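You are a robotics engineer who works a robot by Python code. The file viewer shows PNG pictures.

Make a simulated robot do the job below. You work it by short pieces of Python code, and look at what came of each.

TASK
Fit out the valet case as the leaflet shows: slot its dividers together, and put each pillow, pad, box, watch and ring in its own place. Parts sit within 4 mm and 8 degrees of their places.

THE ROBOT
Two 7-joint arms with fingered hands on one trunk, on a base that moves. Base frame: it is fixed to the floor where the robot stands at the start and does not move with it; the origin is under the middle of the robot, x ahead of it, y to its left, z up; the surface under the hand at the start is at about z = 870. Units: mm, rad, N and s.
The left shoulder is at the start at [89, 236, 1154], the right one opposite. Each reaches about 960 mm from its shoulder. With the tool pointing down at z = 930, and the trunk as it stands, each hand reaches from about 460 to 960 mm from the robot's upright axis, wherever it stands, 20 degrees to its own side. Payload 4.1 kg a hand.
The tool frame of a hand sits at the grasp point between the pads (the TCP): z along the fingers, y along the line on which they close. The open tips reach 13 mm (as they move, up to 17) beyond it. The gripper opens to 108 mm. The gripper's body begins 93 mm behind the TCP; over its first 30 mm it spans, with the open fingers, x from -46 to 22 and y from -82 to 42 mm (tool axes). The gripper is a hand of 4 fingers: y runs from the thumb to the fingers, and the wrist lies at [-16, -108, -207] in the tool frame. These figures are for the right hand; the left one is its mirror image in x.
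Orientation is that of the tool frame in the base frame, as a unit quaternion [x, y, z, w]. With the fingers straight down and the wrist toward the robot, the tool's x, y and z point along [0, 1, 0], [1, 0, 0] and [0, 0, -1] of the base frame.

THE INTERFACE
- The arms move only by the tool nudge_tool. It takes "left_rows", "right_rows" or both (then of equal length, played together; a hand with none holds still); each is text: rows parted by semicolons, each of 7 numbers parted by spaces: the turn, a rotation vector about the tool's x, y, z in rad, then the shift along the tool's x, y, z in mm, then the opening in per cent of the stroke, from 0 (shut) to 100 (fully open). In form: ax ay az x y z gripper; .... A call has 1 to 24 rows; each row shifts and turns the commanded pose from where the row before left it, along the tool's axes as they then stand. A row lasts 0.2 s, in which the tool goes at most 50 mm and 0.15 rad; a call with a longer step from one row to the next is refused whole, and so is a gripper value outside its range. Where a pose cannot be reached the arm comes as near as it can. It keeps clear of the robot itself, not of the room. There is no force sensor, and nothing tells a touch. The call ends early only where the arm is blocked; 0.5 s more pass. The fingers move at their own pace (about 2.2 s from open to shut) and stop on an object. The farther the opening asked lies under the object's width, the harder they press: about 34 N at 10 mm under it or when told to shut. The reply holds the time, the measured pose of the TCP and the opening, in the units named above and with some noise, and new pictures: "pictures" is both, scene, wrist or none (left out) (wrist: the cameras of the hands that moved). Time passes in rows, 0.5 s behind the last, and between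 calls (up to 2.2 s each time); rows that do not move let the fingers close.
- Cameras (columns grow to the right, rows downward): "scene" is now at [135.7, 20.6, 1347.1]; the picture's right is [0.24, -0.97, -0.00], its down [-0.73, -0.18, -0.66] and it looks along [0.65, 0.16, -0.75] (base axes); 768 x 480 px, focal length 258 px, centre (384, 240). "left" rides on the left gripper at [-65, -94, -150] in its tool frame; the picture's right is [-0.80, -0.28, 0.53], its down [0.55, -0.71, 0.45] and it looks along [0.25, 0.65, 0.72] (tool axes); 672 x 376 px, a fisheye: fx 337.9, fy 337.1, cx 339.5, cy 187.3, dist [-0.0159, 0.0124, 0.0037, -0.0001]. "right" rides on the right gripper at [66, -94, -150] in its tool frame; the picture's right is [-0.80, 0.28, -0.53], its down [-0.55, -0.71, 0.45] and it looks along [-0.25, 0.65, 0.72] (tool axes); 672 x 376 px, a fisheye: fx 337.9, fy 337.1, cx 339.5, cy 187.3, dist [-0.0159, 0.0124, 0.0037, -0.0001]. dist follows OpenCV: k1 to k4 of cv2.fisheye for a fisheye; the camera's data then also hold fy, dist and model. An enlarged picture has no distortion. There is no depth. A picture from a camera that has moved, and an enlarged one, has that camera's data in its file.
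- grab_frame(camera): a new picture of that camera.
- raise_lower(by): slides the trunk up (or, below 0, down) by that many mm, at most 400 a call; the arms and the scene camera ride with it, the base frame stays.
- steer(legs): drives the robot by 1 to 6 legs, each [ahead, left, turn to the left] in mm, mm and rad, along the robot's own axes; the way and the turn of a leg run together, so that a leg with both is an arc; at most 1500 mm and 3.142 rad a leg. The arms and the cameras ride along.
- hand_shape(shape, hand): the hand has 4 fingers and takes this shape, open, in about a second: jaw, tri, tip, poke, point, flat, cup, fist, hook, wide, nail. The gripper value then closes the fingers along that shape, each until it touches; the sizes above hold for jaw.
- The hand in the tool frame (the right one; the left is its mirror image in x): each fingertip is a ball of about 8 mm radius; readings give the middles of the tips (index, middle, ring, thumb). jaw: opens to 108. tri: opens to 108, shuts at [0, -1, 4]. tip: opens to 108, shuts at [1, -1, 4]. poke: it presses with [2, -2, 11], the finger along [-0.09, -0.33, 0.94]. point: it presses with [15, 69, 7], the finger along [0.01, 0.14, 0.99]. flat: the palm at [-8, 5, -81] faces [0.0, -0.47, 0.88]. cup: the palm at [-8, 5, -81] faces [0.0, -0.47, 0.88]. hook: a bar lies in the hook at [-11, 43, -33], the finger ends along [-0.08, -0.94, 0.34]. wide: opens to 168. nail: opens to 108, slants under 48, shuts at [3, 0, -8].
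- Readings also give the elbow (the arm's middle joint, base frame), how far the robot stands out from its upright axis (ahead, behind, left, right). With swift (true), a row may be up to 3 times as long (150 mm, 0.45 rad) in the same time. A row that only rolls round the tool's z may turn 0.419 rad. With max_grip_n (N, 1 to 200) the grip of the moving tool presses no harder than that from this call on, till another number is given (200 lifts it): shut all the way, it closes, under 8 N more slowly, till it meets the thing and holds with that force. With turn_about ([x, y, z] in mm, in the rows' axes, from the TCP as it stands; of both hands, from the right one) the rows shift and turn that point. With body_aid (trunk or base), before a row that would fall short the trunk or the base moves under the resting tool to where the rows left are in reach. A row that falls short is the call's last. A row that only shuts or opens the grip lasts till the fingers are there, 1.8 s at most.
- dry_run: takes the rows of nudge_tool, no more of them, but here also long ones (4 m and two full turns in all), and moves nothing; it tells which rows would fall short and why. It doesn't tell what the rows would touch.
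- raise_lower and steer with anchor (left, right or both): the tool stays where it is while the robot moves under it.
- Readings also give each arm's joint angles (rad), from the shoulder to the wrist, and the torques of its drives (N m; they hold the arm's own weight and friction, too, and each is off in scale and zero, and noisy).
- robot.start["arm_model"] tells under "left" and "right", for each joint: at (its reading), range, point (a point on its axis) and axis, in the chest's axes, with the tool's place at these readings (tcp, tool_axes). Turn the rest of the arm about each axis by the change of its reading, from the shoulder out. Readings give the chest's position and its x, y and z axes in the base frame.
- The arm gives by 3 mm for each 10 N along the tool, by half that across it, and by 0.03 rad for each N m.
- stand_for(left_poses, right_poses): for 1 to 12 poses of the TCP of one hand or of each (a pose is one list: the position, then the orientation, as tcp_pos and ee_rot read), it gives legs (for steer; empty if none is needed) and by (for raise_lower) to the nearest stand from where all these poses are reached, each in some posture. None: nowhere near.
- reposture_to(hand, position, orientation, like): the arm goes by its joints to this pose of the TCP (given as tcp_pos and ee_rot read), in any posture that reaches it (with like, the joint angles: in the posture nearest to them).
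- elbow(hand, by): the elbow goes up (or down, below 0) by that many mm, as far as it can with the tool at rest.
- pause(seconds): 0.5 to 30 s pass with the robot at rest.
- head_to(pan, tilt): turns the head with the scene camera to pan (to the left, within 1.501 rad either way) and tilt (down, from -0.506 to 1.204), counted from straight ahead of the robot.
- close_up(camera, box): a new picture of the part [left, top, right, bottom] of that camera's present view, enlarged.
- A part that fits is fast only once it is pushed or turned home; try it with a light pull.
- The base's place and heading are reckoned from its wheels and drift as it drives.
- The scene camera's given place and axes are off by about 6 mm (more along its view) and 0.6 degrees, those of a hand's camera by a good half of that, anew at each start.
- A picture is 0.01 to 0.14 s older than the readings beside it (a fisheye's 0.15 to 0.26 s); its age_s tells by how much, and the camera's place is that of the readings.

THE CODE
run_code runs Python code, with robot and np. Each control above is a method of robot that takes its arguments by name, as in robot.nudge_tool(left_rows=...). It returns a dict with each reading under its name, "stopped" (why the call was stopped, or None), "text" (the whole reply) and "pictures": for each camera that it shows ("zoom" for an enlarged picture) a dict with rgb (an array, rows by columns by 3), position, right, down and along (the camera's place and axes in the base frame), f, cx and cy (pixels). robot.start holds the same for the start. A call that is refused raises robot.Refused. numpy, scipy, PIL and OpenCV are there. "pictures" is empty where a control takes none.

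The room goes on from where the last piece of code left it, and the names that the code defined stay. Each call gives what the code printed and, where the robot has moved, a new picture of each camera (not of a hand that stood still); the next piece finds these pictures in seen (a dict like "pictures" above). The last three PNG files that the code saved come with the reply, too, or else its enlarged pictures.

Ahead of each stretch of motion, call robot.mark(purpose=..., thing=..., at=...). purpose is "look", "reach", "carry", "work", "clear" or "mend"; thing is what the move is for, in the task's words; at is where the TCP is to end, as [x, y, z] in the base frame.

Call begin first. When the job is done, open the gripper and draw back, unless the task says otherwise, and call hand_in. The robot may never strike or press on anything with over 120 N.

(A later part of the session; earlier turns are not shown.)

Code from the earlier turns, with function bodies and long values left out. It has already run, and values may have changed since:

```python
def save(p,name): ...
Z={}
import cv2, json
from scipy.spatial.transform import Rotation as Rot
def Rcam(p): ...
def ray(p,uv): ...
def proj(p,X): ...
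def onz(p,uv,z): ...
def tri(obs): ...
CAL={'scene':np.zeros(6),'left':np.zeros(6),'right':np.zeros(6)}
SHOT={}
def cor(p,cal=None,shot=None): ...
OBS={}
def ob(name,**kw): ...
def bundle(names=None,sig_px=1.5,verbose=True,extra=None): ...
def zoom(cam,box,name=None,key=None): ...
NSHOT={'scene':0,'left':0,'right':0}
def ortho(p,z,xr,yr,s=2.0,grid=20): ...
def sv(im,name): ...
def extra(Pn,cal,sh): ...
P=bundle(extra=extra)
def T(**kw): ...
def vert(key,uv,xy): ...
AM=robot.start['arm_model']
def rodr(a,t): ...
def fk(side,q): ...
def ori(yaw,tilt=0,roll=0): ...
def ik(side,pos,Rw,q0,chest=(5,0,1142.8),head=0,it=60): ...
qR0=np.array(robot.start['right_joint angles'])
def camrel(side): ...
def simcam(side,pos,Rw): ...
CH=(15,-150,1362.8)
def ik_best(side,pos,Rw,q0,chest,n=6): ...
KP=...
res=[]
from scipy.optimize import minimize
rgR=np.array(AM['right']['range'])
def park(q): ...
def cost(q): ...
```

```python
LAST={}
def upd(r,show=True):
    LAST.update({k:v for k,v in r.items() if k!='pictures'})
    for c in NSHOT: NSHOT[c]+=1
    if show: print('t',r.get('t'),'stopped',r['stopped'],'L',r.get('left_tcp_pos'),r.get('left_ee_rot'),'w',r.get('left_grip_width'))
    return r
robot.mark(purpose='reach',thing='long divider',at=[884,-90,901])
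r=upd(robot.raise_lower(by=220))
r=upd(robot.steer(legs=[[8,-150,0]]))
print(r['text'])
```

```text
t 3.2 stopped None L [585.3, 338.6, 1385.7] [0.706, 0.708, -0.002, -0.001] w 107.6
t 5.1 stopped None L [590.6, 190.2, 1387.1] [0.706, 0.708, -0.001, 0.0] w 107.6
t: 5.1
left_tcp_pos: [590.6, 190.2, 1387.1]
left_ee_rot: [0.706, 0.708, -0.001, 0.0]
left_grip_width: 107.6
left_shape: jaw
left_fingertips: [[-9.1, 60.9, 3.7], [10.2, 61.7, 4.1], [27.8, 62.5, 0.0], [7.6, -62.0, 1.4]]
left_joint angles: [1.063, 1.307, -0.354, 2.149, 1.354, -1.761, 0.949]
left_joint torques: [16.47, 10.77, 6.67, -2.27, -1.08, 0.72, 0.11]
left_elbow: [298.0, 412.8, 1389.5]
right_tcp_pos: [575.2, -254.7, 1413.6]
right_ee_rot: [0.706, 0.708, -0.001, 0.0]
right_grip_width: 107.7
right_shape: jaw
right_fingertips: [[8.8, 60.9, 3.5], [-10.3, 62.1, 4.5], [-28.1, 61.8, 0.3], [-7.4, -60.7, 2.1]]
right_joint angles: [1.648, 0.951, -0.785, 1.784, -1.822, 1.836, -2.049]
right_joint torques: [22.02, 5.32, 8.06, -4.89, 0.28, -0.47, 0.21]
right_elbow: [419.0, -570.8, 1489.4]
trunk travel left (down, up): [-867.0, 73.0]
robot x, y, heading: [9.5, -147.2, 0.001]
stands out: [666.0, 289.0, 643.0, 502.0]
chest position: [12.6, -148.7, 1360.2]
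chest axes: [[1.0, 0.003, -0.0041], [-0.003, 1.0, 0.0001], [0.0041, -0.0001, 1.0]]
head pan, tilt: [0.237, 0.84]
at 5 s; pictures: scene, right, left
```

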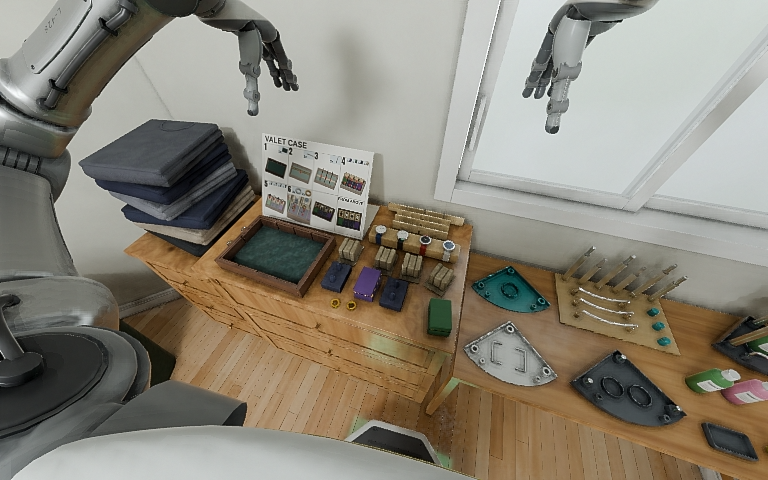

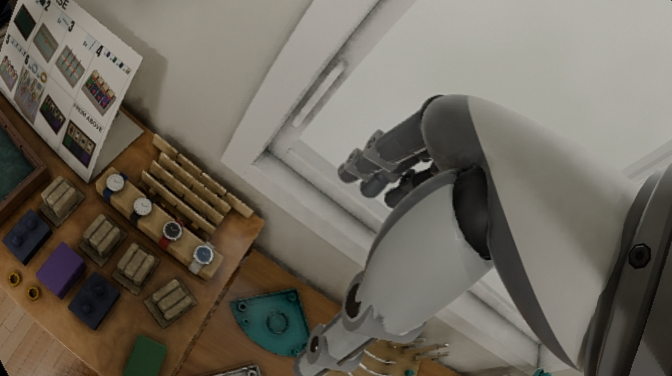

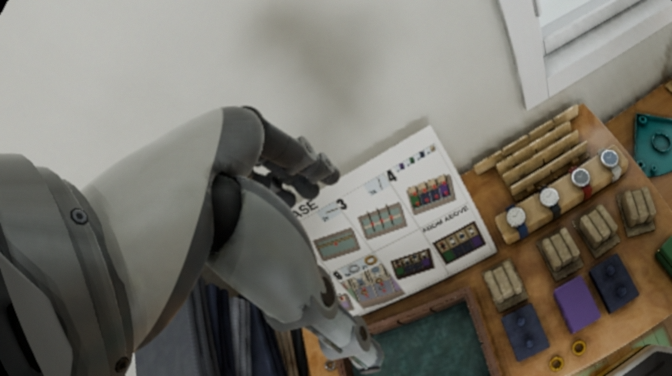

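```python
from scipy.sparse import lil_matrix
EPO=np.zeros(3)  # planar shift of the pictures taken before the base moved
def cor(p,cal=None,shot=None,epo=None):
    c=(cal or CAL)[p['cam']]+(shot if shot is not None else SHOT).get(p.get('shot'),0)
    R=Rcam(p); q=dict(p); pos=np.array(p['position'])+R.T@c[:3]
    R2=rodr(c[3:6]/(np.linalg.norm(c[3:6])+1e-15),np.linalg.norm(c[3:6]))@R
    if p.get('shot')==p['cam']+'0':
        e=EPO if epo is None else epo; Rz=rodr(np.array([0,0,1.]),e[2]); pos=Rz@pos+np.r_[e[:2],0]; R2=R2@Rz.T
    q['position']=pos; q['right'],q['down'],q['along']=R2; return q
def patch(p,X,e1,e2,half,res):
    q=cor(p); a=np.arange(-half,half+res/2,res); A,B=np.meshgrid(a,a)
    uv=proj(q,X+A.reshape(-1,1)*e1+B.reshape(-1,1)*e2)-0.5
    h,w=p['rgb'].shape[:2]
    if uv.min()<0 or uv[:,0].max()>w-1 or uv[:,1].max()>h-1: return None
    g=p.setdefault('gray',cv2.cvtColor(p['rgb'],cv2.COLOR_RGB2GRAY).astype(np.float32))
    return cv2.remap(g,uv[:,0].reshape(A.shape).astype(np.float32),uv[:,1].reshape(A.shape).astype(np.float32),cv2.INTER_CUBIC)
def match(pr,Xr,pn,X,n,half=14,srch=8,res=0.33,minc=0.8):
    n=np.array(n,float); e1=np.cross(n,[1,0,0.]) if abs(n[2])>0.9 else np.cross(n,[0,0,1.]); e1/=np.linalg.norm(e1); e2=np.cross(n,e1)
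    half=round(half/res)*res; srch=round(srch/res)*res
    a=patch(pr,Xr,e1,e2,half,res); b=patch(pn,X,e1,e2,half+srch,res)
    if a is None or b is None: return None
    f=lambda im: cv2.GaussianBlur(im,(0,0),1.2)
    m=cv2.matchTemplate(f(b),f(a),cv2.TM_CCOEFF_NORMED); j,i=np.unravel_index(m.argmax(),m.shape)
    if m[j,i]<minc or min(i,j)==0 or i==m.shape[1]-1 or j==m.shape[0]-1: return None
    di=(m[j,i-1]-m[j,i+1])/(2*(m[j,i-1]-2*m[j,i]+m[j,i+1])); dj=(m[j-1,i]-m[j+1,i])/(2*(m[j-1,i]-2*m[j,i]+m[j+1,i]))
    c=(m.shape[0]-1)/2
    return proj(cor(pn),X+(i+di-c)*res*e1+(j+dj-c)*res*e2),m[j,i]
def zoom_at(cam,pts,key,name=None,minw=None,pad=6):
    g=robot.grab_frame(camera=cam)['pictures'][cam]; g['cam']=cam; g['shot']=cam+str(NSHOT[cam])
    uv=proj(cor(g),np.atleast_2d(np.array(pts,float))); lo=uv.min(0)-pad; hi=uv.max(0)+pad
    H,W=g['rgb'].shape[:2]; mw=np.array(minw or ((128,80) if cam=='scene' else (100,100)),float)
    c=(lo+hi)/2; s=np.maximum(hi-lo,mw); lo=np.clip(c-s/2,0,np.maximum([W,H]-s,0)); hi=np.minimum(lo+s,[W,H])
    return zoom(cam,[lo[0],lo[1],hi[0],hi[1]],name,key)
# leaflet plane
Lp=np.array([P[k] for k in ['fa_TL','fa_TR','fa_BR','fa_BL','grid1']]+[[864,82.1,1132.9]]); Lc=Lp.mean(0); Ln=np.linalg.svd(Lp-Lc)[2][2]; Ln*=-np.sign(Ln[0])
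Le1=np.cross(Ln,[0,0,1.]); Le1/=np.linalg.norm(Le1); Le2=np.cross(Le1,Ln); print(Ln,Le1,Le2)
LO=P['grid1'].copy()
def leafview(p,s=2):
    a=np.arange(360,-130,-1/s); b=np.arange(180,-160,-1/s); A,B=np.meshgrid(a,b)
    uv=proj(cor(p),LO+A.reshape(-1,1)*Le1+B.reshape(-1,1)*Le2).astype(np.float32)-0.5
    return cv2.remap(p['rgb'],uv[:,0].reshape(A.shape),uv[:,1].reshape(A.shape),cv2.INTER_CUBIC)
LC=[LO+a*Le1+b*Le2 for a in (-115,340) for b in (-145,165)]
zoom_at('scene',LC,'sleaf2','a.png'); zoom_at('right',LC,'rleaf2','b.png'); zoom_at('left',LC,'lleaf2')
sv(leafview(Z['sleaf2']),'c.png')
```

```text
[-0.87  0.06  0.49] [ 0.07  1.   -0.  ] [ 0.49 -0.03  0.87]
at 5 s; pictures: a.png, b.png, c.png
```

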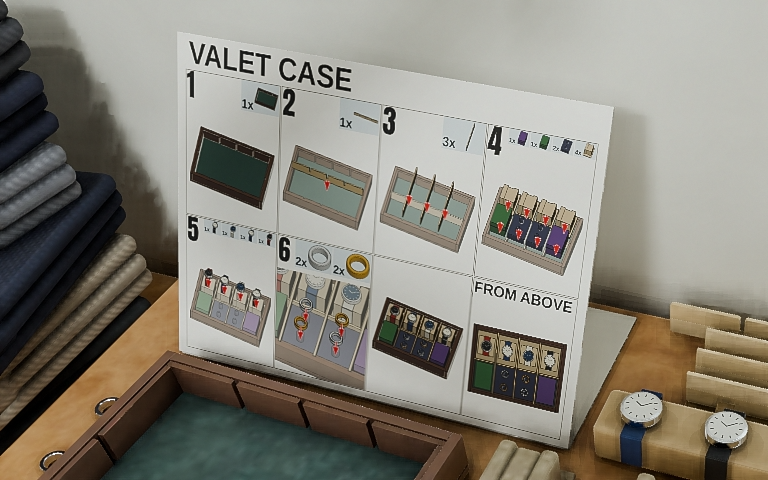

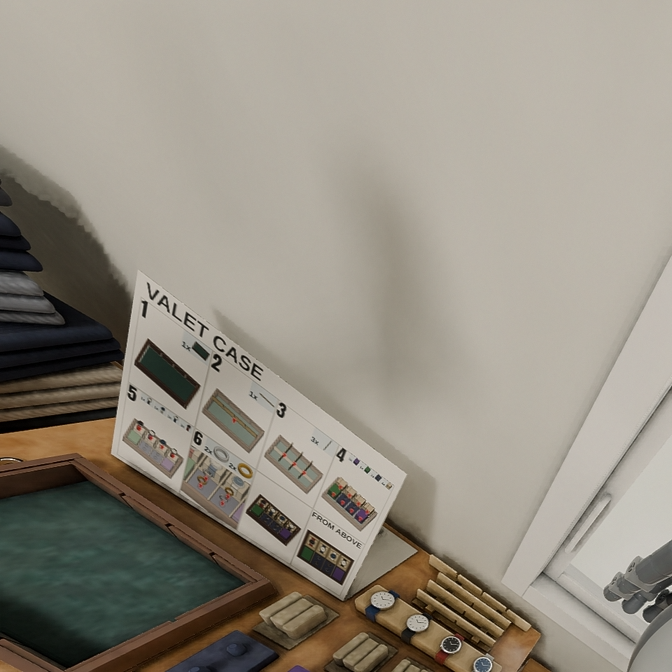

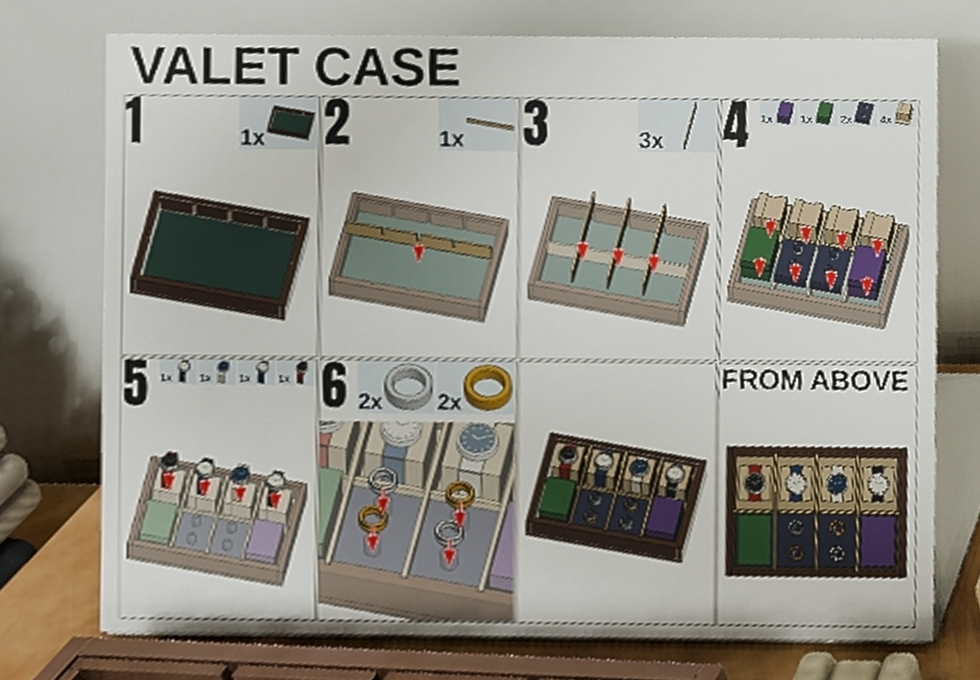

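```python
lf=lambda u,v: LO+(360-u/2)*Le1+(180-v/2)*Le2
FE={}
for i,(u,v) in enumerate([(165,68),(300,68),(420,68),(135,122),(270,125),(335,122),(460,130),(535,122),(670,130),(738,122),(850,120),(180,215),(270,295),(415,245),(600,245),(665,270),(775,245),(865,265),(135,382),(240,378),(185,480),(265,495),(335,385),(410,390),(490,390),(380,500),(455,510),(580,475),(660,495),(760,380),(870,380),(770,485),(860,485),(815,540)]):
    n='lf%d'%i; FE[n]=dict(ref='sleaf2',X=lf(u,v),n=Ln,half=14); P[n]=lf(u,v); OBS[n]={'sleaf2':proj(cor(Z['sleaf2']),lf(u,v))}
for n in ['wblue','wblack','wred','wwhite']:
    FE[n]=dict(ref='rwatch',n=[0,0,1],half=12); OBS[n]={'rwatch':OBS[n]['rwatch']}
for n in ['g1','g2']: FE[n]=dict(ref='p1',n=[0,0,1],half=15,minc=0.7)
def auto(key,names=None,srch=8,quiet=False):
    got=0
    for n in names or FE:
        f=FE[n]
        if key==f['ref'] or f.get('gone'): continue
        o,d=ray(cor(Z[f['ref']]),OBS[n][f['ref']]); nn=np.array(f['n'],float); Xr=o+d*((P[n]-o)@nn)/(d@nn)
        m=match(Z[f['ref']],Xr,Z[key],P[n],nn,half=f['half'],srch=srch,minc=f.get('minc',0.85))
        if m is not None: OBS[n][key]=m[0]; got+=1
    if not quiet: print(key,'matched',got)
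    return got
WP=[P[n] for n in ['wblue','wwhite','LL','LR']]
zoom_at('scene',WP,'sw2'); zoom_at('right',WP,'rw2'); zoom_at('left',WP,'lw2')
zoom_at('scene',[P['g1'],P['peg2n'],P['peg1f']],'sg2'); zoom_at('right',[P['g1'],P['peg2n'],P['peg1f']],'rg2'); zoom_at('left',[P['g1'],P['peg2n'],P['peg1f']],'lg2')
zoom_at('right',[lf(520,100),lf(930,600),lf(520,600),lf(930,100)],'rleaf2b')
for k in ['s1','l1','r1','caseR','caseL','caseS','l2','div','lwin','rdiv','r2','l3','rleaf2','rleaf2b','lleaf2','sw2','rw2','lw2','sg2','rg2','lg2','sleaf2']: auto(k)
SG={'scene':np.r_[3.5,3.5,6,[0.007]*3],'left':np.r_[2,2,4,[0.004]*3],'right':np.r_[2,2,4,[0.004]*3]}
SSG=np.r_[[0.35]*3,[0.0012]*3]
GROUPS=[['wblue','wblack','wred','wwhite'],['s1L','s1R','s2L','s2R','s3L','s3R'],['peg1f','peg1n','peg2f','peg2n'],['cFR','cNR','cNL'],['g1','g2'],['n1','n2','n3','LR','LL']]
def bundle(verbose=1):
    global EPO
    names=[n for n in OBS if len(OBS[n])>=2]
    X0=np.array([P[n] if n in P else tri([(cor(Z[k]),uv) for k,uv in OBS[n].items()])[0] for n in names])
    keys=sorted({k for n in names for k in OBS[n]}); shots=sorted({Z[k]['shot'] for k in keys}); cams=['scene','left','right']
    esg=np.array([5,5,0.01]); nb=21+6*len(shots)
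    def unpack(x):
        return {c:x[6*i:6*i+6]*SG[c] for i,c in enumerate(cams)},{s:x[21+6*i:27+6*i]*SSG for i,s in enumerate(shots)},x[18:21]*esg,x[nb:].reshape(-1,3)
    idx={k:[i for i,n in enumerate(names) if k in OBS[n]] for k in keys}
    uv={k:np.array([OBS[names[i]][k] for i in idx[k]],float) for k in keys}
    lite={k:{a:b for a,b in Z[k].items() if a not in('rgb','gray')} for k in keys}
    sig={k:np.array([(0.5 if names[i] in FE else 1.3)*(1+0.5*(names[i] in('g1','g2'))) for i in idx[k]])[:,None] for k in keys}
    gi=[[names.index(n) for n in g if n in names] for g in GROUPS]
    def rk(k,cal,sh,epo,X): return ((proj(cor(lite[k],cal,sh,epo),X[idx[k]])-uv[k])/sig[k]).ravel()
    x=np.r_[np.concatenate([CAL[c]/SG[c] for c in cams]),EPO/esg,np.concatenate([SHOT.get(s,np.zeros(6))/SSG for s in shots]),X0.ravel()]
    N=len(x)
    for it in range(7):
        H=np.zeros((N,N)); g=np.zeros(N); H[:nb,:nb]+=np.eye(nb); g[:nb]+=x[:nb]; out={}
        cal,sh,epo,X=unpack(x)
        for k in keys:
            r=rk(k,cal,sh,epo,X); out[k]=r.reshape(-1,2)*sig[k]
            ci=cams.index(Z[k]['cam']); si=shots.index(Z[k]['shot']); cols=list(range(6*ci,6*ci+6))+[18,19,20]+list(range(21+6*si,27+6*si))
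            J=np.zeros((len(r),len(cols)+3*len(idx[k])))
            for j,c in enumerate(cols):
                y=x.copy(); y[c]+=1e-3; J[:,j]=(rk(k,*unpack(y))-r)/1e-3
            for a in range(3):
                Y=X.copy(); Y[:,a]+=1e-3; d=(rk(k,cal,sh,epo,Y)-r)/1e-3
                for m in range(len(idx[k])): J[2*m:2*m+2,len(cols)+3*m+a]=d[2*m:2*m+2]
            cols=cols+[nb+3*i+a for i in idx[k] for a in range(3)]
            e=np.repeat(np.linalg.norm(r.reshape(-1,2),axis=1),2); w=1/(1+(e/(2.5 if it>1 else 10))**2)
            H[np.ix_(cols,cols)]+=J.T@(J*w[:,None]); g[cols]+=J.T@(r*w)
        for gg in gi:
            if len(gg)<2: continue
            cols=[nb+3*i+2 for i in gg]; A=(np.eye(len(gg))-1/len(gg))/0.25**2; H[np.ix_(cols,cols)]+=A; g[cols]+=A@x[cols]
        H[nb:,nb:]+=np.eye(N-nb)*1e-4
        x=x-np.linalg.solve(H,g)
    cal,sh,EPO,X=unpack(x); CAL.update(cal); SHOT.update(sh); P.update(dict(zip(names,X)))
    sd=np.sqrt(np.diag(np.linalg.inv(H)))
    if verbose:
        for i,c in enumerate(cams): print(c,cal[c][:3],np.degrees(cal[c][3:]),'sd',sd[6*i:6*i+3]*SG[c][:3],np.degrees(sd[6*i+3:6*i+6]*SG[c][3:]))
        print('epo',EPO[:2],np.degrees(EPO[2]))
        if verbose>1: print({k:round(float(np.sqrt(np.median((out[k]**2).sum(1)))),2) for k in keys})
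        for n in ['cFR','cNR','cNL','wblack','n2','g1','win']:
            if n in names: i=names.index(n); print(n,X[i],'sd',sd[nb+3*i:nb+3*i+3])
    return out
out=bundle(2)
```

```text
s1 matched 9
l1 matched 3
r1 matched 6
caseR matched 11
caseL matched 8
caseS matched 1
l2 matched 8
div matched 4
lwin matched 1
rdiv matched 2
r2 matched 3
l3 matched 0
rleaf2 matched 27
rleaf2b matched 21
lleaf2 matched 22
sw2 matched 4
rw2 matched 3
lw2 matched 2
sg2 matched 2
rg2 matched 0
lg2 matched 0
sleaf2 matched 2
scene [-0.89  0.33 -4.54] [ 0.35  0.19 -0.14] sd [1.68 1.73 2.44] [0.14 0.13 0.13]
left [ 0.78  0.1  -6.48] [-0.02  0.2   0.16] sd [1.5  1.44 2.36] [0.14 0.13 0.13]
right [-0.64 -1.26  6.83] [-0.01 -0.17 -0.3 ] sd [1.46 1.46 2.36] [0.14 0.13 0.13]
epo [-0.52  0.13] 0.14268471755342485
{'caseL': 0.16, 'caseR': 0.05, 'caseS': 0.22, 'div': 0.22, 'l1': 0.31, 'l2': 0.12, 'l3': 0.76, 'lleaf2': 0.05, 'lw2': 0.08, 'lwin': 0.69, 'p1': 0.55, 'r1': 0.63, 'r2': 0.39, 'rdiv': 0.52, 'rleaf2': 0.11, 'rleaf2b': 0.06, 'rw2': 0.08, 'rwatch': 0.13, 'rwin': 0.93, 's1': 0.09, 'sg2': 0.18, 'sleaf2': 0.05, 'sw2': 0.05, 'swin': 1.86}
cFR [670.88 175.49 917.2 ] sd [2.62 1.98 2.41]
cNR [451.14 201.52 917.28] sd [2.48 1.99 2.41]
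cNL [488.05 510.17 917.23] sd [2.81 2.8  2.42]
wblack [730.61 -45.39 922.75] sd [2.52 1.8  2.51]
n2 [ 881.09 -102.97  910.41] sd [2.85 1.99 2.75]
g1 [458.47 100.14 875.62] sd [2.46 1.84 2.41]
win [ 908.44 -126.89  949.84] sd [2.9  2.04 2.78]
at 5 s; pictures: 053_zoom.png, 055_zoom.png, 057_zoom.png
```

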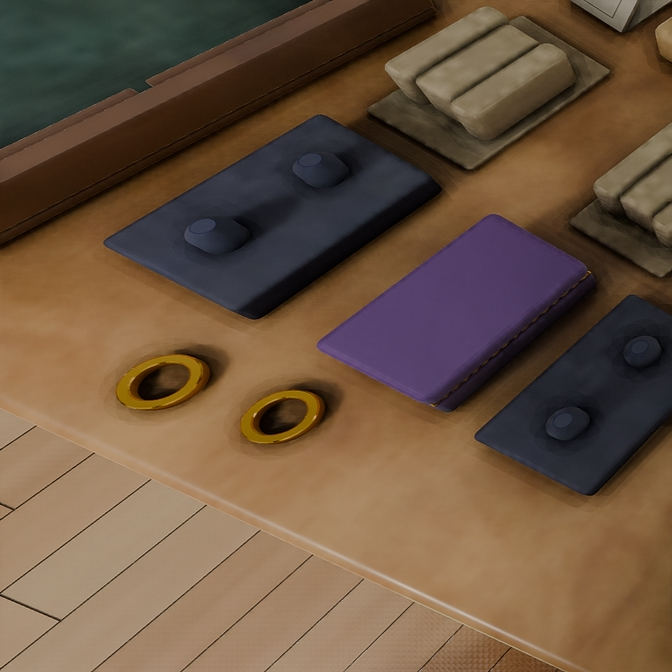

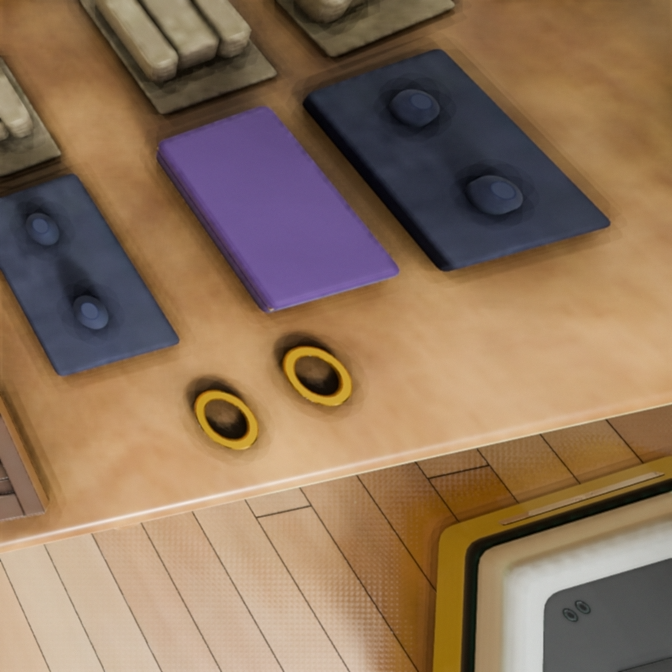

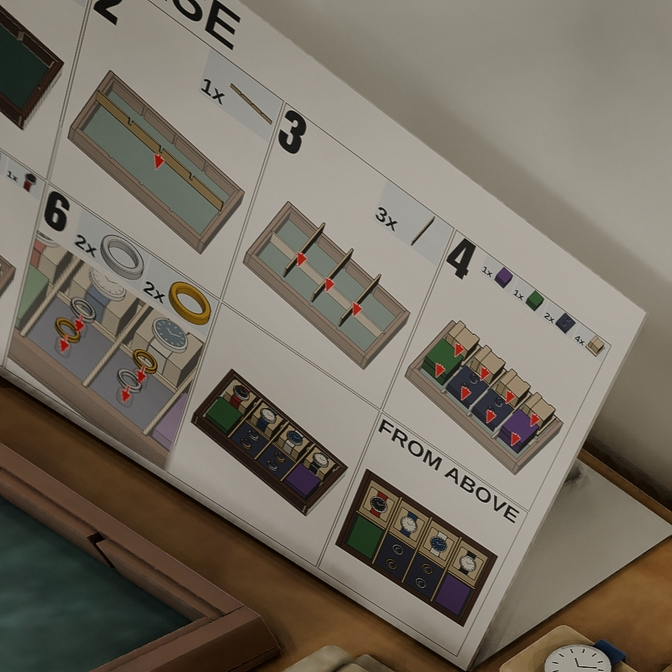

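```python
from scipy.spatial.transform import Slerp
def meas(side): return np.array(LAST[side+'_tcp_pos'],float),Rot.from_quat(LAST[side+'_ee_rot']).as_matrix()
CMD={s:[*meas(s),100.] for s in ['left','right']}
def ang(Ra,Rb): return np.linalg.norm(Rot.from_matrix(Ra.T@Rb).as_rotvec())
def path(side,wps,acc=16.,nrows=None):
    """wps: dicts p,R,g (per cent, reached at that point),v (mm per row on the way to it),r (corner radius)"""
    p0,R0,g0=CMD[side]; W=[dict(p=np.array(p0),R=R0,g=g0)]
    for w in wps:
        w=dict(w); w['p']=np.array(w.get('p',W[-1]['p']),float); w.setdefault('R',W[-1]['R']); w.setdefault('g',W[-1]['g']); W.append(w)
    Ls=[max(np.linalg.norm(b['p']-a['p']),ang(a['R'],b['R'])*320,1e-3) for a,b in zip(W,W[1:])]
    S=np.r_[0,np.cumsum(Ls)]; s=np.linspace(0,S[-1],max(int(S[-1]*4),20))
    rv=np.array([Rot.from_matrix(R0.T@w['R']).as_rotvec() for w in W])
    K=np.c_[np.array([w['p'] for w in W]),rv]
    lin=lambda t:np.stack([np.interp(t,S,K[:,j]) for j in range(6)],-1)
    D=lin(s)
    for i in range(1,len(W)-1):
        r=min(W[i].get('r',30),Ls[i-1]*(0.5 if i>1 else 0.9),Ls[i]*(0.5 if i<len(W)-2 else 0.9))
        if r<=0: continue
        m=np.abs(s-S[i])<r; t=((s[m]-S[i]+r)/(2*r))[:,None]
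        D[m]=(1-t)**2*lin(S[i]-r)+2*t*(1-t)*K[i]+t**2*lin(S[i]+r)
    ds=np.maximum(np.linalg.norm(np.diff(D[:,:3],axis=0),axis=1),np.linalg.norm(np.diff(D[:,3:],axis=0),axis=1)*320)+1e-9
    seg=np.clip(np.searchsorted(S,s,side='right'),1,len(W)-1); v=np.array([W[i].get('v',46.) for i in seg],float)
    v[0]=min(v[0],4); v[-1]=min(v[-1],2.5)
    for i in range(1,len(v)): v[i]=min(v[i],np.sqrt(v[i-1]**2+2*acc*ds[i-1]))
    for i in range(len(v)-2,-1,-1): v[i]=min(v[i],np.sqrt(v[i+1]**2+2*acc*ds[i]))
    t=np.r_[0,np.cumsum(ds/((v[1:]+v[:-1])/2))]; n=max(int(np.ceil(t[-1])),nrows or 1)
    si=np.interp(np.arange(1,n+1)*t[-1]/n,t,s)
    Q=np.stack([np.interp(si,s,D[:,j]) for j in range(6)],-1); G=np.interp(si,S,[w['g'] for w in W])
    return [(Q[i,:3],R0@Rot.from_rotvec(Q[i,3:]).as_matrix(),G[i]) for i in range(n)]
def torows(start,seq):
    p,R,_=start; rows=[]
    for q,Rq,g in seq:
        a=Rot.from_matrix(R.T@Rq).as_rotvec(); d=R.T@(q-p); rows.append('%.5f %.5f %.5f %.3f %.3f %.3f %.2f'%(*a,*d,np.clip(g,0,100))); p,R=q,Rq
    return ';'.join(rows)
def dry(**seqs):
    r=robot.dry_run(**{s+'_rows':torows(CMD[s],q[:24]) for s,q in seqs.items()}); print(r['text'])
def rep(side='left'):
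    p,R=meas(side); print(side,'meas',p,'-cmd',p-CMD[side][0],'rot err deg',np.degrees(Rot.from_matrix(R@CMD[side][1].T).as_rotvec()),'w',LAST[side+'_grip_width'],'chest z',LAST['chest position'][2],'elbow',LAST[side+'_elbow'])
def play(kw=None,**seqs):
    n=len(next(iter(seqs.values()))); k=int(np.ceil(n/24)); cuts=[round(n*i/k) for i in range(k+1)]
    for a,b in zip(cuts,cuts[1:]):
        r=robot.nudge_tool(**{s+'_rows':torows(CMD[s],q[a:b]) for s,q in seqs.items()},**(kw or {})); upd(r,False)
        for s,q in seqs.items(): CMD[s]=list(q[b-1])
        if r['stopped']: print('STOPPED',r['stopped']); print(r['text']); raise RuntimeError('stopped')
    print('t',r['t'],'rows',n)
    for s in seqs: rep(s)
    return r
pc=lambda mm: mm/108*100
x,Rw,p,uv,pts=park(np.array([0.95,1.11,-0.62,1.31,-1.42,1.66,-2.19]))
u_,s_,vt_=np.linalg.svd(Rw); Rpark=u_@vt_; ppark=np.array([630,-450,1160.])
print(proj(simcam('right',ppark,Rpark),KP).round(0).tolist(), ik('right',ppark,Rpark,qR0,CH))
RL=ori(-5,8)
sl=path('left',[dict(p=(740,20,1170),R=RL,g=40,r=100),dict(p=(858,-86,975),g=pc(18))])
sr=path('right',[dict(p=ppark,R=Rpark)],nrows=len(sl))
print(len(sl),len(sr)); dry(left=sl,right=sr)
```

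```text
[[60.0, 277.0], [3.0, 244.0], [1.0, 162.0], [57.0, 175.0], [3.0, 217.0], [104.0, 57.0], [232.0, 40.0], [113.0, 17.0], [100.0, 276.0], [195.0, 141.0]] (array([ 1.1 ,  1.2 , -1.1 ,  1.24, -1.17,  1.38, -2.34]), np.float64(1.4210854715202004e-13), array([1.86, 1.36, 1.46, 1.21, 1.69, 0.63, 0.66]), array([ 337.73, -687.91, 1359.55]))
15 15
every row is in reach
left fingertips at the last pose, as now bent (base frame): [[917.0, -100.0, 980.0], [920.0, -81.0, 980.0], [921.0, -63.0, 984.0], [798.0, -74.0, 965.0]]
right fingertips at the last pose, as now bent (base frame): [[673.0, -450.0, 1118.0], [663.0, -465.0, 1111.0], [654.0, -481.0, 1107.0], [583.0, -443.0, 1202.0]]
at 5 s; pictures: scene
```

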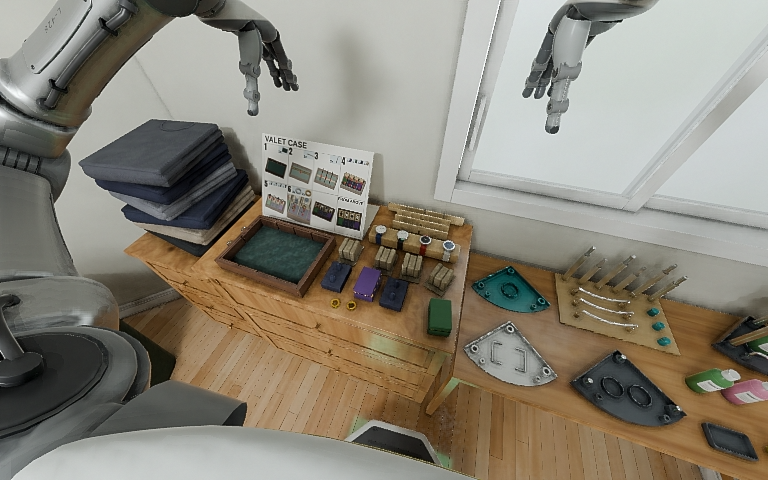

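```python
Rpark2=Rot.from_euler('z',5,degrees=True).as_matrix()@Rpark; ppark=np.array([630,-450,1180.])
print(proj(simcam('right',ppark,Rpark2),KP).round(0).tolist())
sl=path('left',[dict(p=(740,15,1160),R=RL,g=pc(18),r=100),dict(p=(858,-84,970))])
sr=path('right',[dict(p=ppark,R=Rpark2)],nrows=len(sl))
r=play(left=sl,right=sr)
print(r['text'])
```

```text
[[60.0, 249.0], [4.0, 212.0], [10.0, 131.0], [65.0, 149.0], [8.0, 186.0], [122.0, 37.0], [251.0, 33.0], [136.0, 0.0], [100.0, 251.0], [207.0, 128.0]]
t 9.2 rows 15
left meas [857.9 -83.6 970.7] -cmd [-0.1  0.4  0.7] rot err deg [0.02 0.21 0.13] w 19.0 chest z 1357.8 elbow [432.7, 124.9, 1183.7]
right meas [ 629.3 -450.5 1182.4] -cmd [-0.7 -0.5  2.4] rot err deg [-0.03 -0.19  0.06] w 107.7 chest z 1357.8 elbow [342.2, -678.7, 1326.9]
t: 9.2
left_tcp_pos: [857.9, -83.6, 970.7]
left_ee_rot: [0.735, 0.675, 0.046, 0.05]
left_grip_width: 19.0
left_shape: jaw
left_fingertips: [[-8.6, 16.8, 4.4], [10.2, 16.6, 4.9], [26.6, 16.5, -0.3], [-0.5, -17.7, 2.9]]
left_joint angles: [1.018, 0.321, -1.031, 1.016, 0.407, -0.899, 0.976]
left_joint torques: [26.12, 5.75, 5.02, 3.66, -1.18, 0.66, 0.09]
left_elbow: [432.7, 124.9, 1183.7]
right_tcp_pos: [629.3, -450.5, 1182.4]
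right_ee_rot: [0.742, 0.501, -0.068, -0.441]
right_grip_width: 107.7
right_shape: jaw
right_fingertips: [[8.8, 60.9, 3.5], [-10.3, 62.1, 4.5], [-28.1, 61.8, 0.3], [-7.4, -60.7, 2.1]]
right_joint angles: [1.014, 1.133, -0.798, 1.216, -1.335, 1.588, -2.365]
right_joint torques: [22.35, 13.14, 8.6, -0.66, 1.81, -0.09, 0.16]
right_elbow: [342.2, -678.7, 1326.9]
left joints allow a turn about the tool's z of: [0.698, -0.873]
right joints allow a turn about the tool's z of: [1.396, -0.524]
trunk travel left (down, up): [-867.0, 73.0]
robot x, y, heading: [9.5, -147.0, 0.001]
stands out: [905.0, 289.0, 353.0, 606.0]
chest position: [15.6, -150.8, 1357.8]
chest axes: [[1.0, 0.0033, -0.005], [-0.0033, 1.0, 0.0014], [0.005, -0.0014, 1.0]]
head pan, tilt: [0.237, 0.84]
at 9 s; pictures: scene, right, left
```

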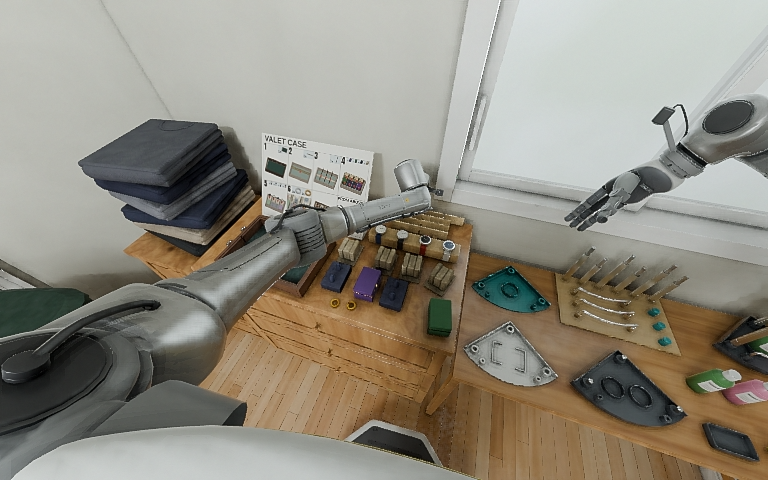

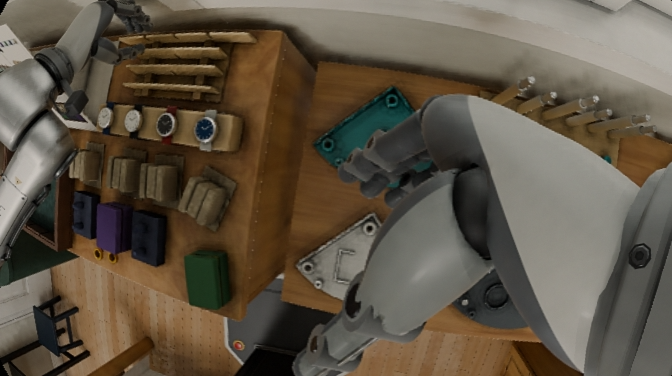

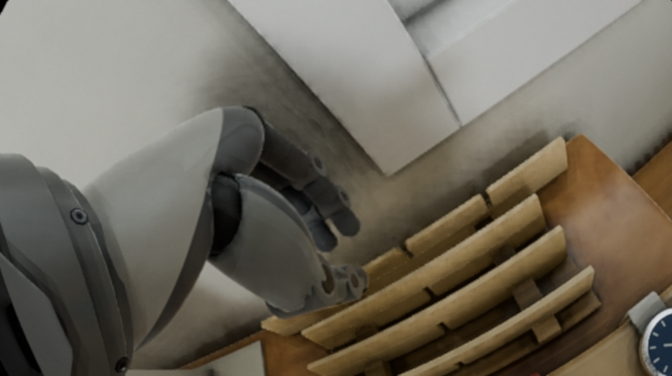

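```python
zoom('right',[80,0,200,110],'a.png','rside')
zoom('left',[290,140,460,330],'b.png','ltip')
zoom('left',[430,100,672,376],'c.png','lrack')
zoom('right',[90,80,230,170],None,'rw3'); zoom('right',[0,20,110,140],None,'rleaf3'); zoom('right',[70,200,170,290],None,'rg3')
zoom('left',[600,280,672,376],None,'lw3')
zoom_at('scene',LC,'sleaf3'); zoom_at('scene',WP,'sw3')
for k in ['rw3','rleaf3','rg3','lw3','lrack','sleaf3','sw3','rside']: auto(k)
```

```text
rw3 matched 4
rleaf3 matched 1
rg3 matched 2
lw3 matched 1
lrack matched 3
sleaf3 matched 28
sw3 matched 4
rside matched 1
at 9 s; pictures: a.png, b.png, c.png
```

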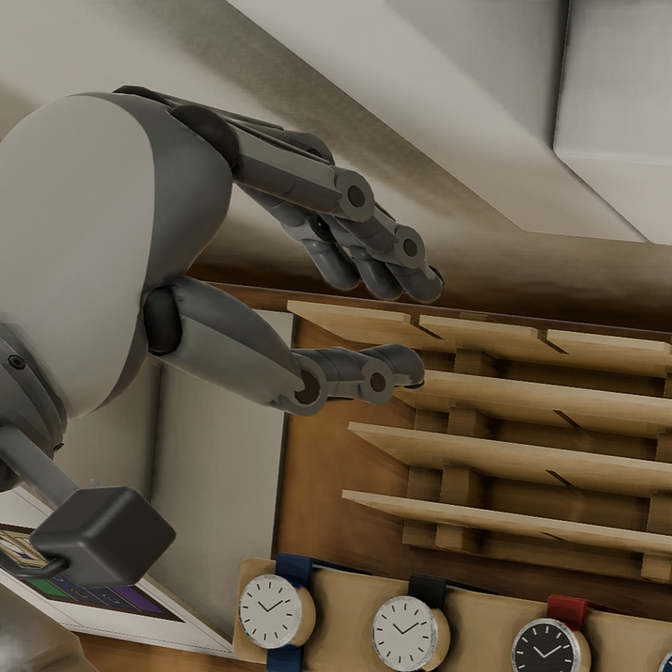

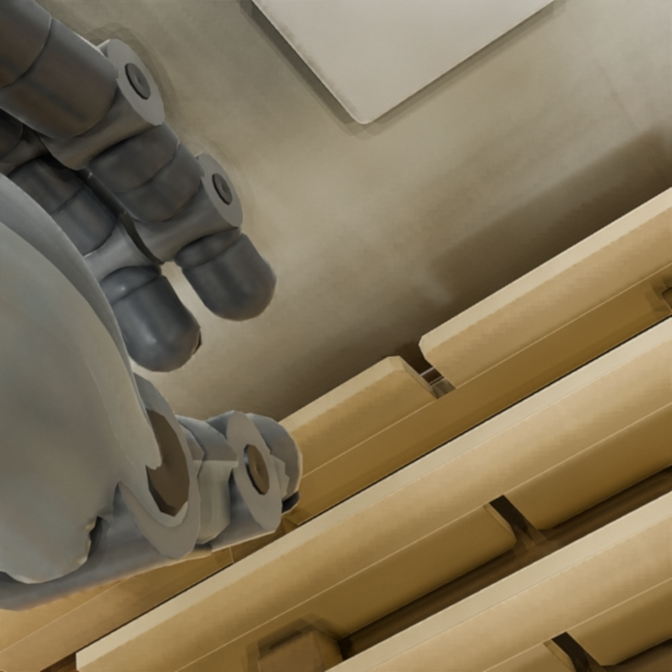

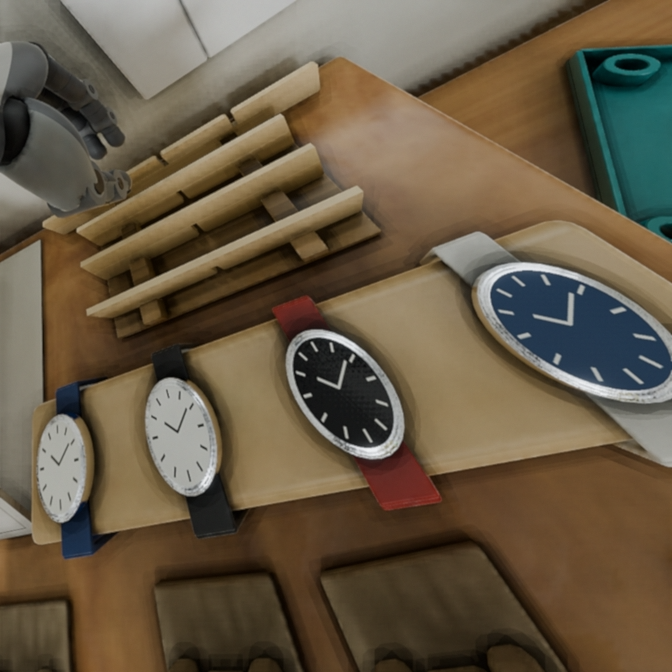

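```python
ob('win',ltip=(364,124),rside=(524,232)); ob('win2',lrack=(211,60),rside=(647,242))
ob('h_dip',ltip=(222,188),rside=(407,247)); ob('h_pip',ltip=(138,81),rside=(356,196)); ob('h_tip',ltip=(257,469),rside=(378,382))
out=bundle(2)
pL,RLm=meas('left')
for n in ['h_dip','h_pip','h_tip']: print(n,RLm.T@(P[n]-pL))
def planeview(p,O,e1,e2,ar,br,s=5,grid=10):
    a=np.arange(ar[0],ar[1],1/s)+0.5/s; b=np.arange(br[0],br[1],1/s)+0.5/s; A,B=np.meshgrid(a,b)
    uv=proj(cor(p),O+A.reshape(-1,1)*e1+B.reshape(-1,1)*e2).astype(np.float32)-0.5
    im=cv2.remap(p['rgb'],uv[:,0].reshape(A.shape),uv[:,1].reshape(A.shape),cv2.INTER_CUBIC).copy()
    if grid:
        ga=range(int(np.ceil(ar[0]/grid)*grid),int(ar[1]),grid); gb=range(int(np.ceil(br[0]/grid)*grid),int(br[1]),grid)
        for x in ga:
            u=int(round((x-ar[0])*s)); cv2.putText(im,str(x),(u-10,12),0,0.38,(255,255,0),1)
            for y in gb: v=int(round((y-br[0])*s)); im[max(v-1,0):v+1,max(u-1,0):u+1]=(255,255,0)
        for y in gb: cv2.putText(im,str(y),(2,int((y-br[0])*s)+4),0,0.38,(255,255,0),1)
    return im
sv(planeview(Z['rside'],pL+RLm@[-9,0,0],RLm[:,1],RLm[:,2],(-80,70),(-130,25)),'a.png')
print('wall',onz(cor(Z['lwin']),(156,216),P['win'][2]),P['win'],P['win2'])
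for n in ['LL','n1','n2','n3','LR','s3L','s3R','s2L','s2R','s1L','s1R']: print(n,P[n])
```

```text
scene [-2.29 -0.33 -5.99] [ 0.33  0.05 -0.31] sd [1.35 1.4  1.53] [0.1  0.08 0.09]
left [-0.74 -0.94 -7.2 ] [-0.14  0.11  0.03] sd [1.11 0.93 1.4 ] [0.1  0.08 0.09]
right [ 0.27 -1.54  5.39] [ 0.09 -0.26 -0.52] sd [1.22 1.26 1.13] [0.08 0.07 0.1 ]
epo [-0.13  0.34] 0.11438982099585907
{'caseL': 0.17, 'caseR': 0.06, 'caseS': 0.28, 'div': 0.26, 'l1': 0.31, 'l2': 0.15, 'l3': 0.68, 'lleaf2': 0.08, 'lrack': 0.23, 'ltip': 0.58, 'lw2': 0.1, 'lw3': 0.06, 'lwin': 0.85, 'p1': 0.57, 'r1': 0.62, 'r2': 0.45, 'rdiv': 0.51, 'rg3': 0.26, 'rleaf2': 0.12, 'rleaf2b': 0.07, 'rleaf3': 0.11, 'rside': 0.83, 'rw2': 0.11, 'rw3': 0.21, 'rwatch': 0.2, 'rwin': 0.95, 's1': 0.11, 'sg2': 0.24, 'sleaf2': 0.06, 'sleaf3': 0.08, 'sw2': 0.08, 'sw3': 0.12, 'swin': 1.51}
cFR [671.92 174.85 918.43] sd [1.46 1.44 1.22]
cNR [452.04 201.87 918.5 ] sd [1.45 1.54 1.23]
cNL [490.36 510.71 918.45] sd [1.78 1.9  1.24]
wblack [730.68 -46.51 924.12] sd [1.24 1.32 1.03]
n2 [ 880.9  -104.74  911.89] sd [1.44 1.4  1.17]
g1 [458.93 100.29 876.75] sd [1.36 1.43 1.17]
win [ 907.84 -129.08  951.05] sd [1.34 1.35 1.12]
h_dip [-18.05  27.21  -9.65]
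h_pip [-19.79  36.33 -34.62]
h_tip [ -8.85 -27.23 -15.7 ]
wall [ 919.44 -129.33  951.05] [ 907.84 -129.08  951.05] [ 901.55 -189.69  951.65]
LL [894.05  38.64 911.99]
n1 [887.33 -34.65 911.94]
n2 [ 880.9  -104.74  911.89]
n3 [ 874.76 -175.47  912.03]
LR [ 868.59 -249.46  912.02]
s3L [864.87  -3.55 911.53]
s3R [ 846.74 -202.51  911.54]
s2L [834.31  -0.55 911.53]
s2R [ 817.17 -199.68  911.56]
s1L [801.57   1.69 911.57]
s1R [ 783.65 -197.68  911.56]
at 9 s; pictures: a.png
```

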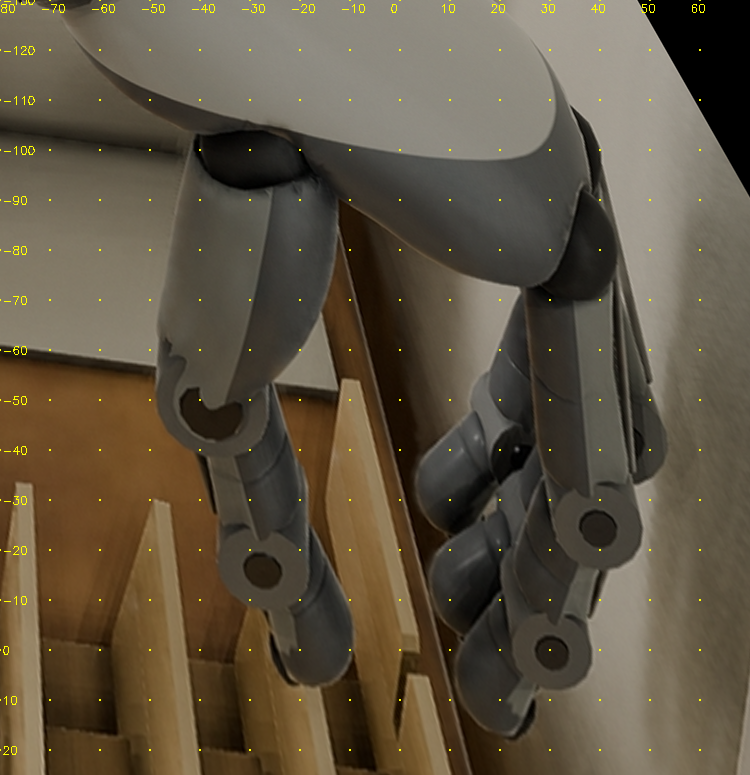

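```python
robot.mark(purpose='reach',thing='long divider',at=[882,-93,909])
play(left=path('left',[dict(p=(825,-88,970))]))
r=upd(robot.hand_shape(shape='tip',hand='left')); CMD['left'][2]=100.
print(r['left_fingertips'],r['left_grip_width'])
zoom('right',[60,0,200,130],'a.png','rside2')
```

```text
t 10.9 rows 3
left meas [822.8 -85.9 971.1] -cmd [-2.2  2.1  1.1] rot err deg [0.02 0.21 0.13] w 19.0 chest z 1357.7 elbow [416.2, 148.7, 1165.8]
t 11.8 stopped None L [822.7, -86.2, 971.2] [0.735, 0.675, 0.046, 0.05] w 104.0
[[-1.5, 59.6, 3.4], [9.9, -4.9, -46.2], [27.3, -8.3, -56.3], [6.8, -59.9, 2.1]] 104.0
at 12 s; pictures: scene, left, a.png
```

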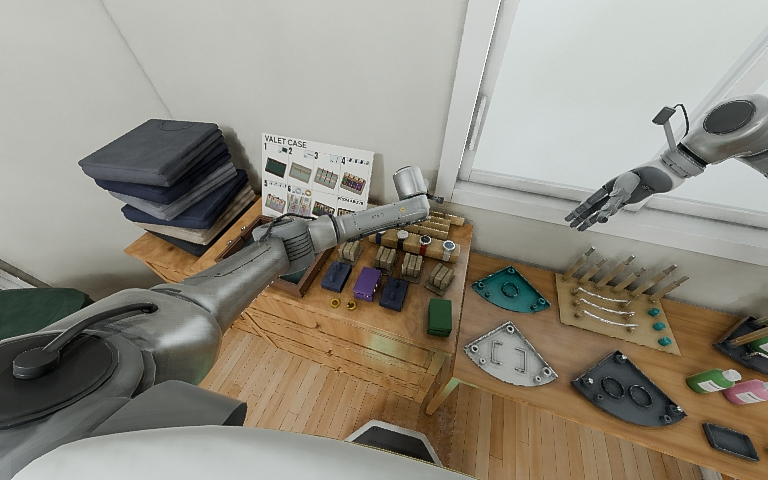

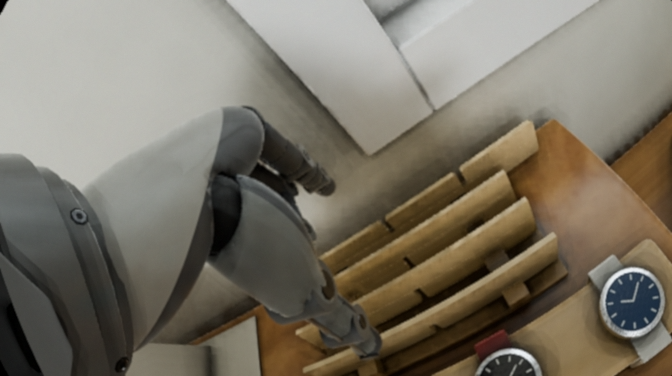

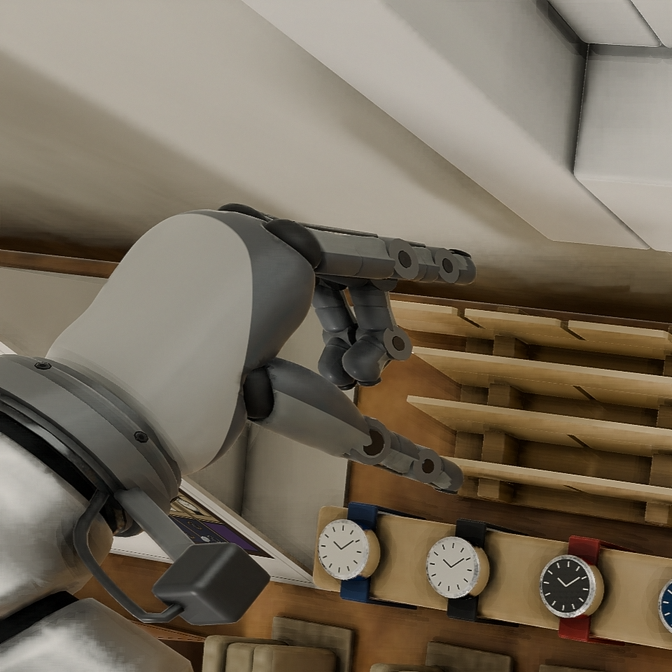

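```python
zoom('left',[560,240,672,376],None,'lw4'); zoom('left',[440,300,580,376],None,'lw4b'); zoom('left',[330,60,580,260],None,'lrack4')
zoom('right',[90,80,230,170],None,'rw4')
for k in ['lw4','lw4b','lrack4','rw4','rside2']: auto(k)
out=bundle(1)
pts=np.array([P[n] for n in ['LL','n1','n2','n3','LR']]); cf=np.polyfit(pts[:,1],pts[:,0],1); print('long line',cf,'yaw',-np.degrees(np.arctan(cf[0])),'top',pts[:,2].mean())
yg=P['n2'][1]+11; xg=np.polyval(cf,yg); zt=pts[:,2].mean(); print(xg,yg,zt)
RL=ori(-5.0,8)
p0=CMD['left'][0]; tgt=np.array([xg-2,yg,zt+17]); n=13
seq=[]
for i in range(1,n+1):
    u=i/n; s=u*u*(3-2*u); seq.append((p0+(tgt-p0)*s,RL,max(pc(12),100-i*10.)))
r=play(left=seq); print(r['left_fingertips'])
zoom('right',[90,0,190,100],'a.png','rside3'); zoom('left',[290,170,420,330],'b.png','ltip3')
```

```text
lw4 matched 2
lw4b matched 0
lrack4 matched 0
rw4 matched 4
rside2 matched 3
scene [-2.19 -0.19 -5.56] [ 0.34  0.05 -0.29] sd [1.34 1.36 1.46] [0.1  0.07 0.09]
left [-0.29 -0.73 -6.94] [-0.14  0.13  0.05] sd [1.06 0.87 1.34] [0.09 0.07 0.08]
right [ 0.03 -1.37  5.73] [ 0.08 -0.25 -0.52] sd [1.2  1.24 1.05] [0.08 0.07 0.1 ]
epo [-0.17  0.23] 0.11737564418790457
cFR [671.83 174.71 918.21] sd [1.38 1.41 1.15]
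cNR [452.05 201.67 918.28] sd [1.36 1.52 1.17]
cNL [490.25 510.35 918.22] sd [1.67 1.86 1.17]
wblack [730.63 -46.53 923.91] sd [1.17 1.29 0.94]
n2 [ 880.81 -104.7   911.7 ] sd [1.39 1.36 1.08]
g1 [458.98 100.14 876.5 ] sd [1.28 1.41 1.09]
win [ 907.67 -128.99  950.87] sd [1.29 1.31 1.03]
long line [  0.09 890.31] yaw -5.039696287821927 top 911.7828787884937
882.0436067883713 -93.69846139299969 911.7828787884937
t 15.1 rows 13
left meas [880.3 -94.3 928.1] -cmd [ 0.26 -0.6  -0.68] rot err deg [ 0.26 -0.04  0.14] w 10.6 chest z 1357.8 elbow [434.6, 67.0, 1187.9]
[[-0.9, 12.6, 5.8], [9.5, -4.4, -51.3], [26.8, -8.2, -58.8], [-0.2, -14.4, 2.9]]
at 15 s; pictures: scene, left, a.png, b.png
```

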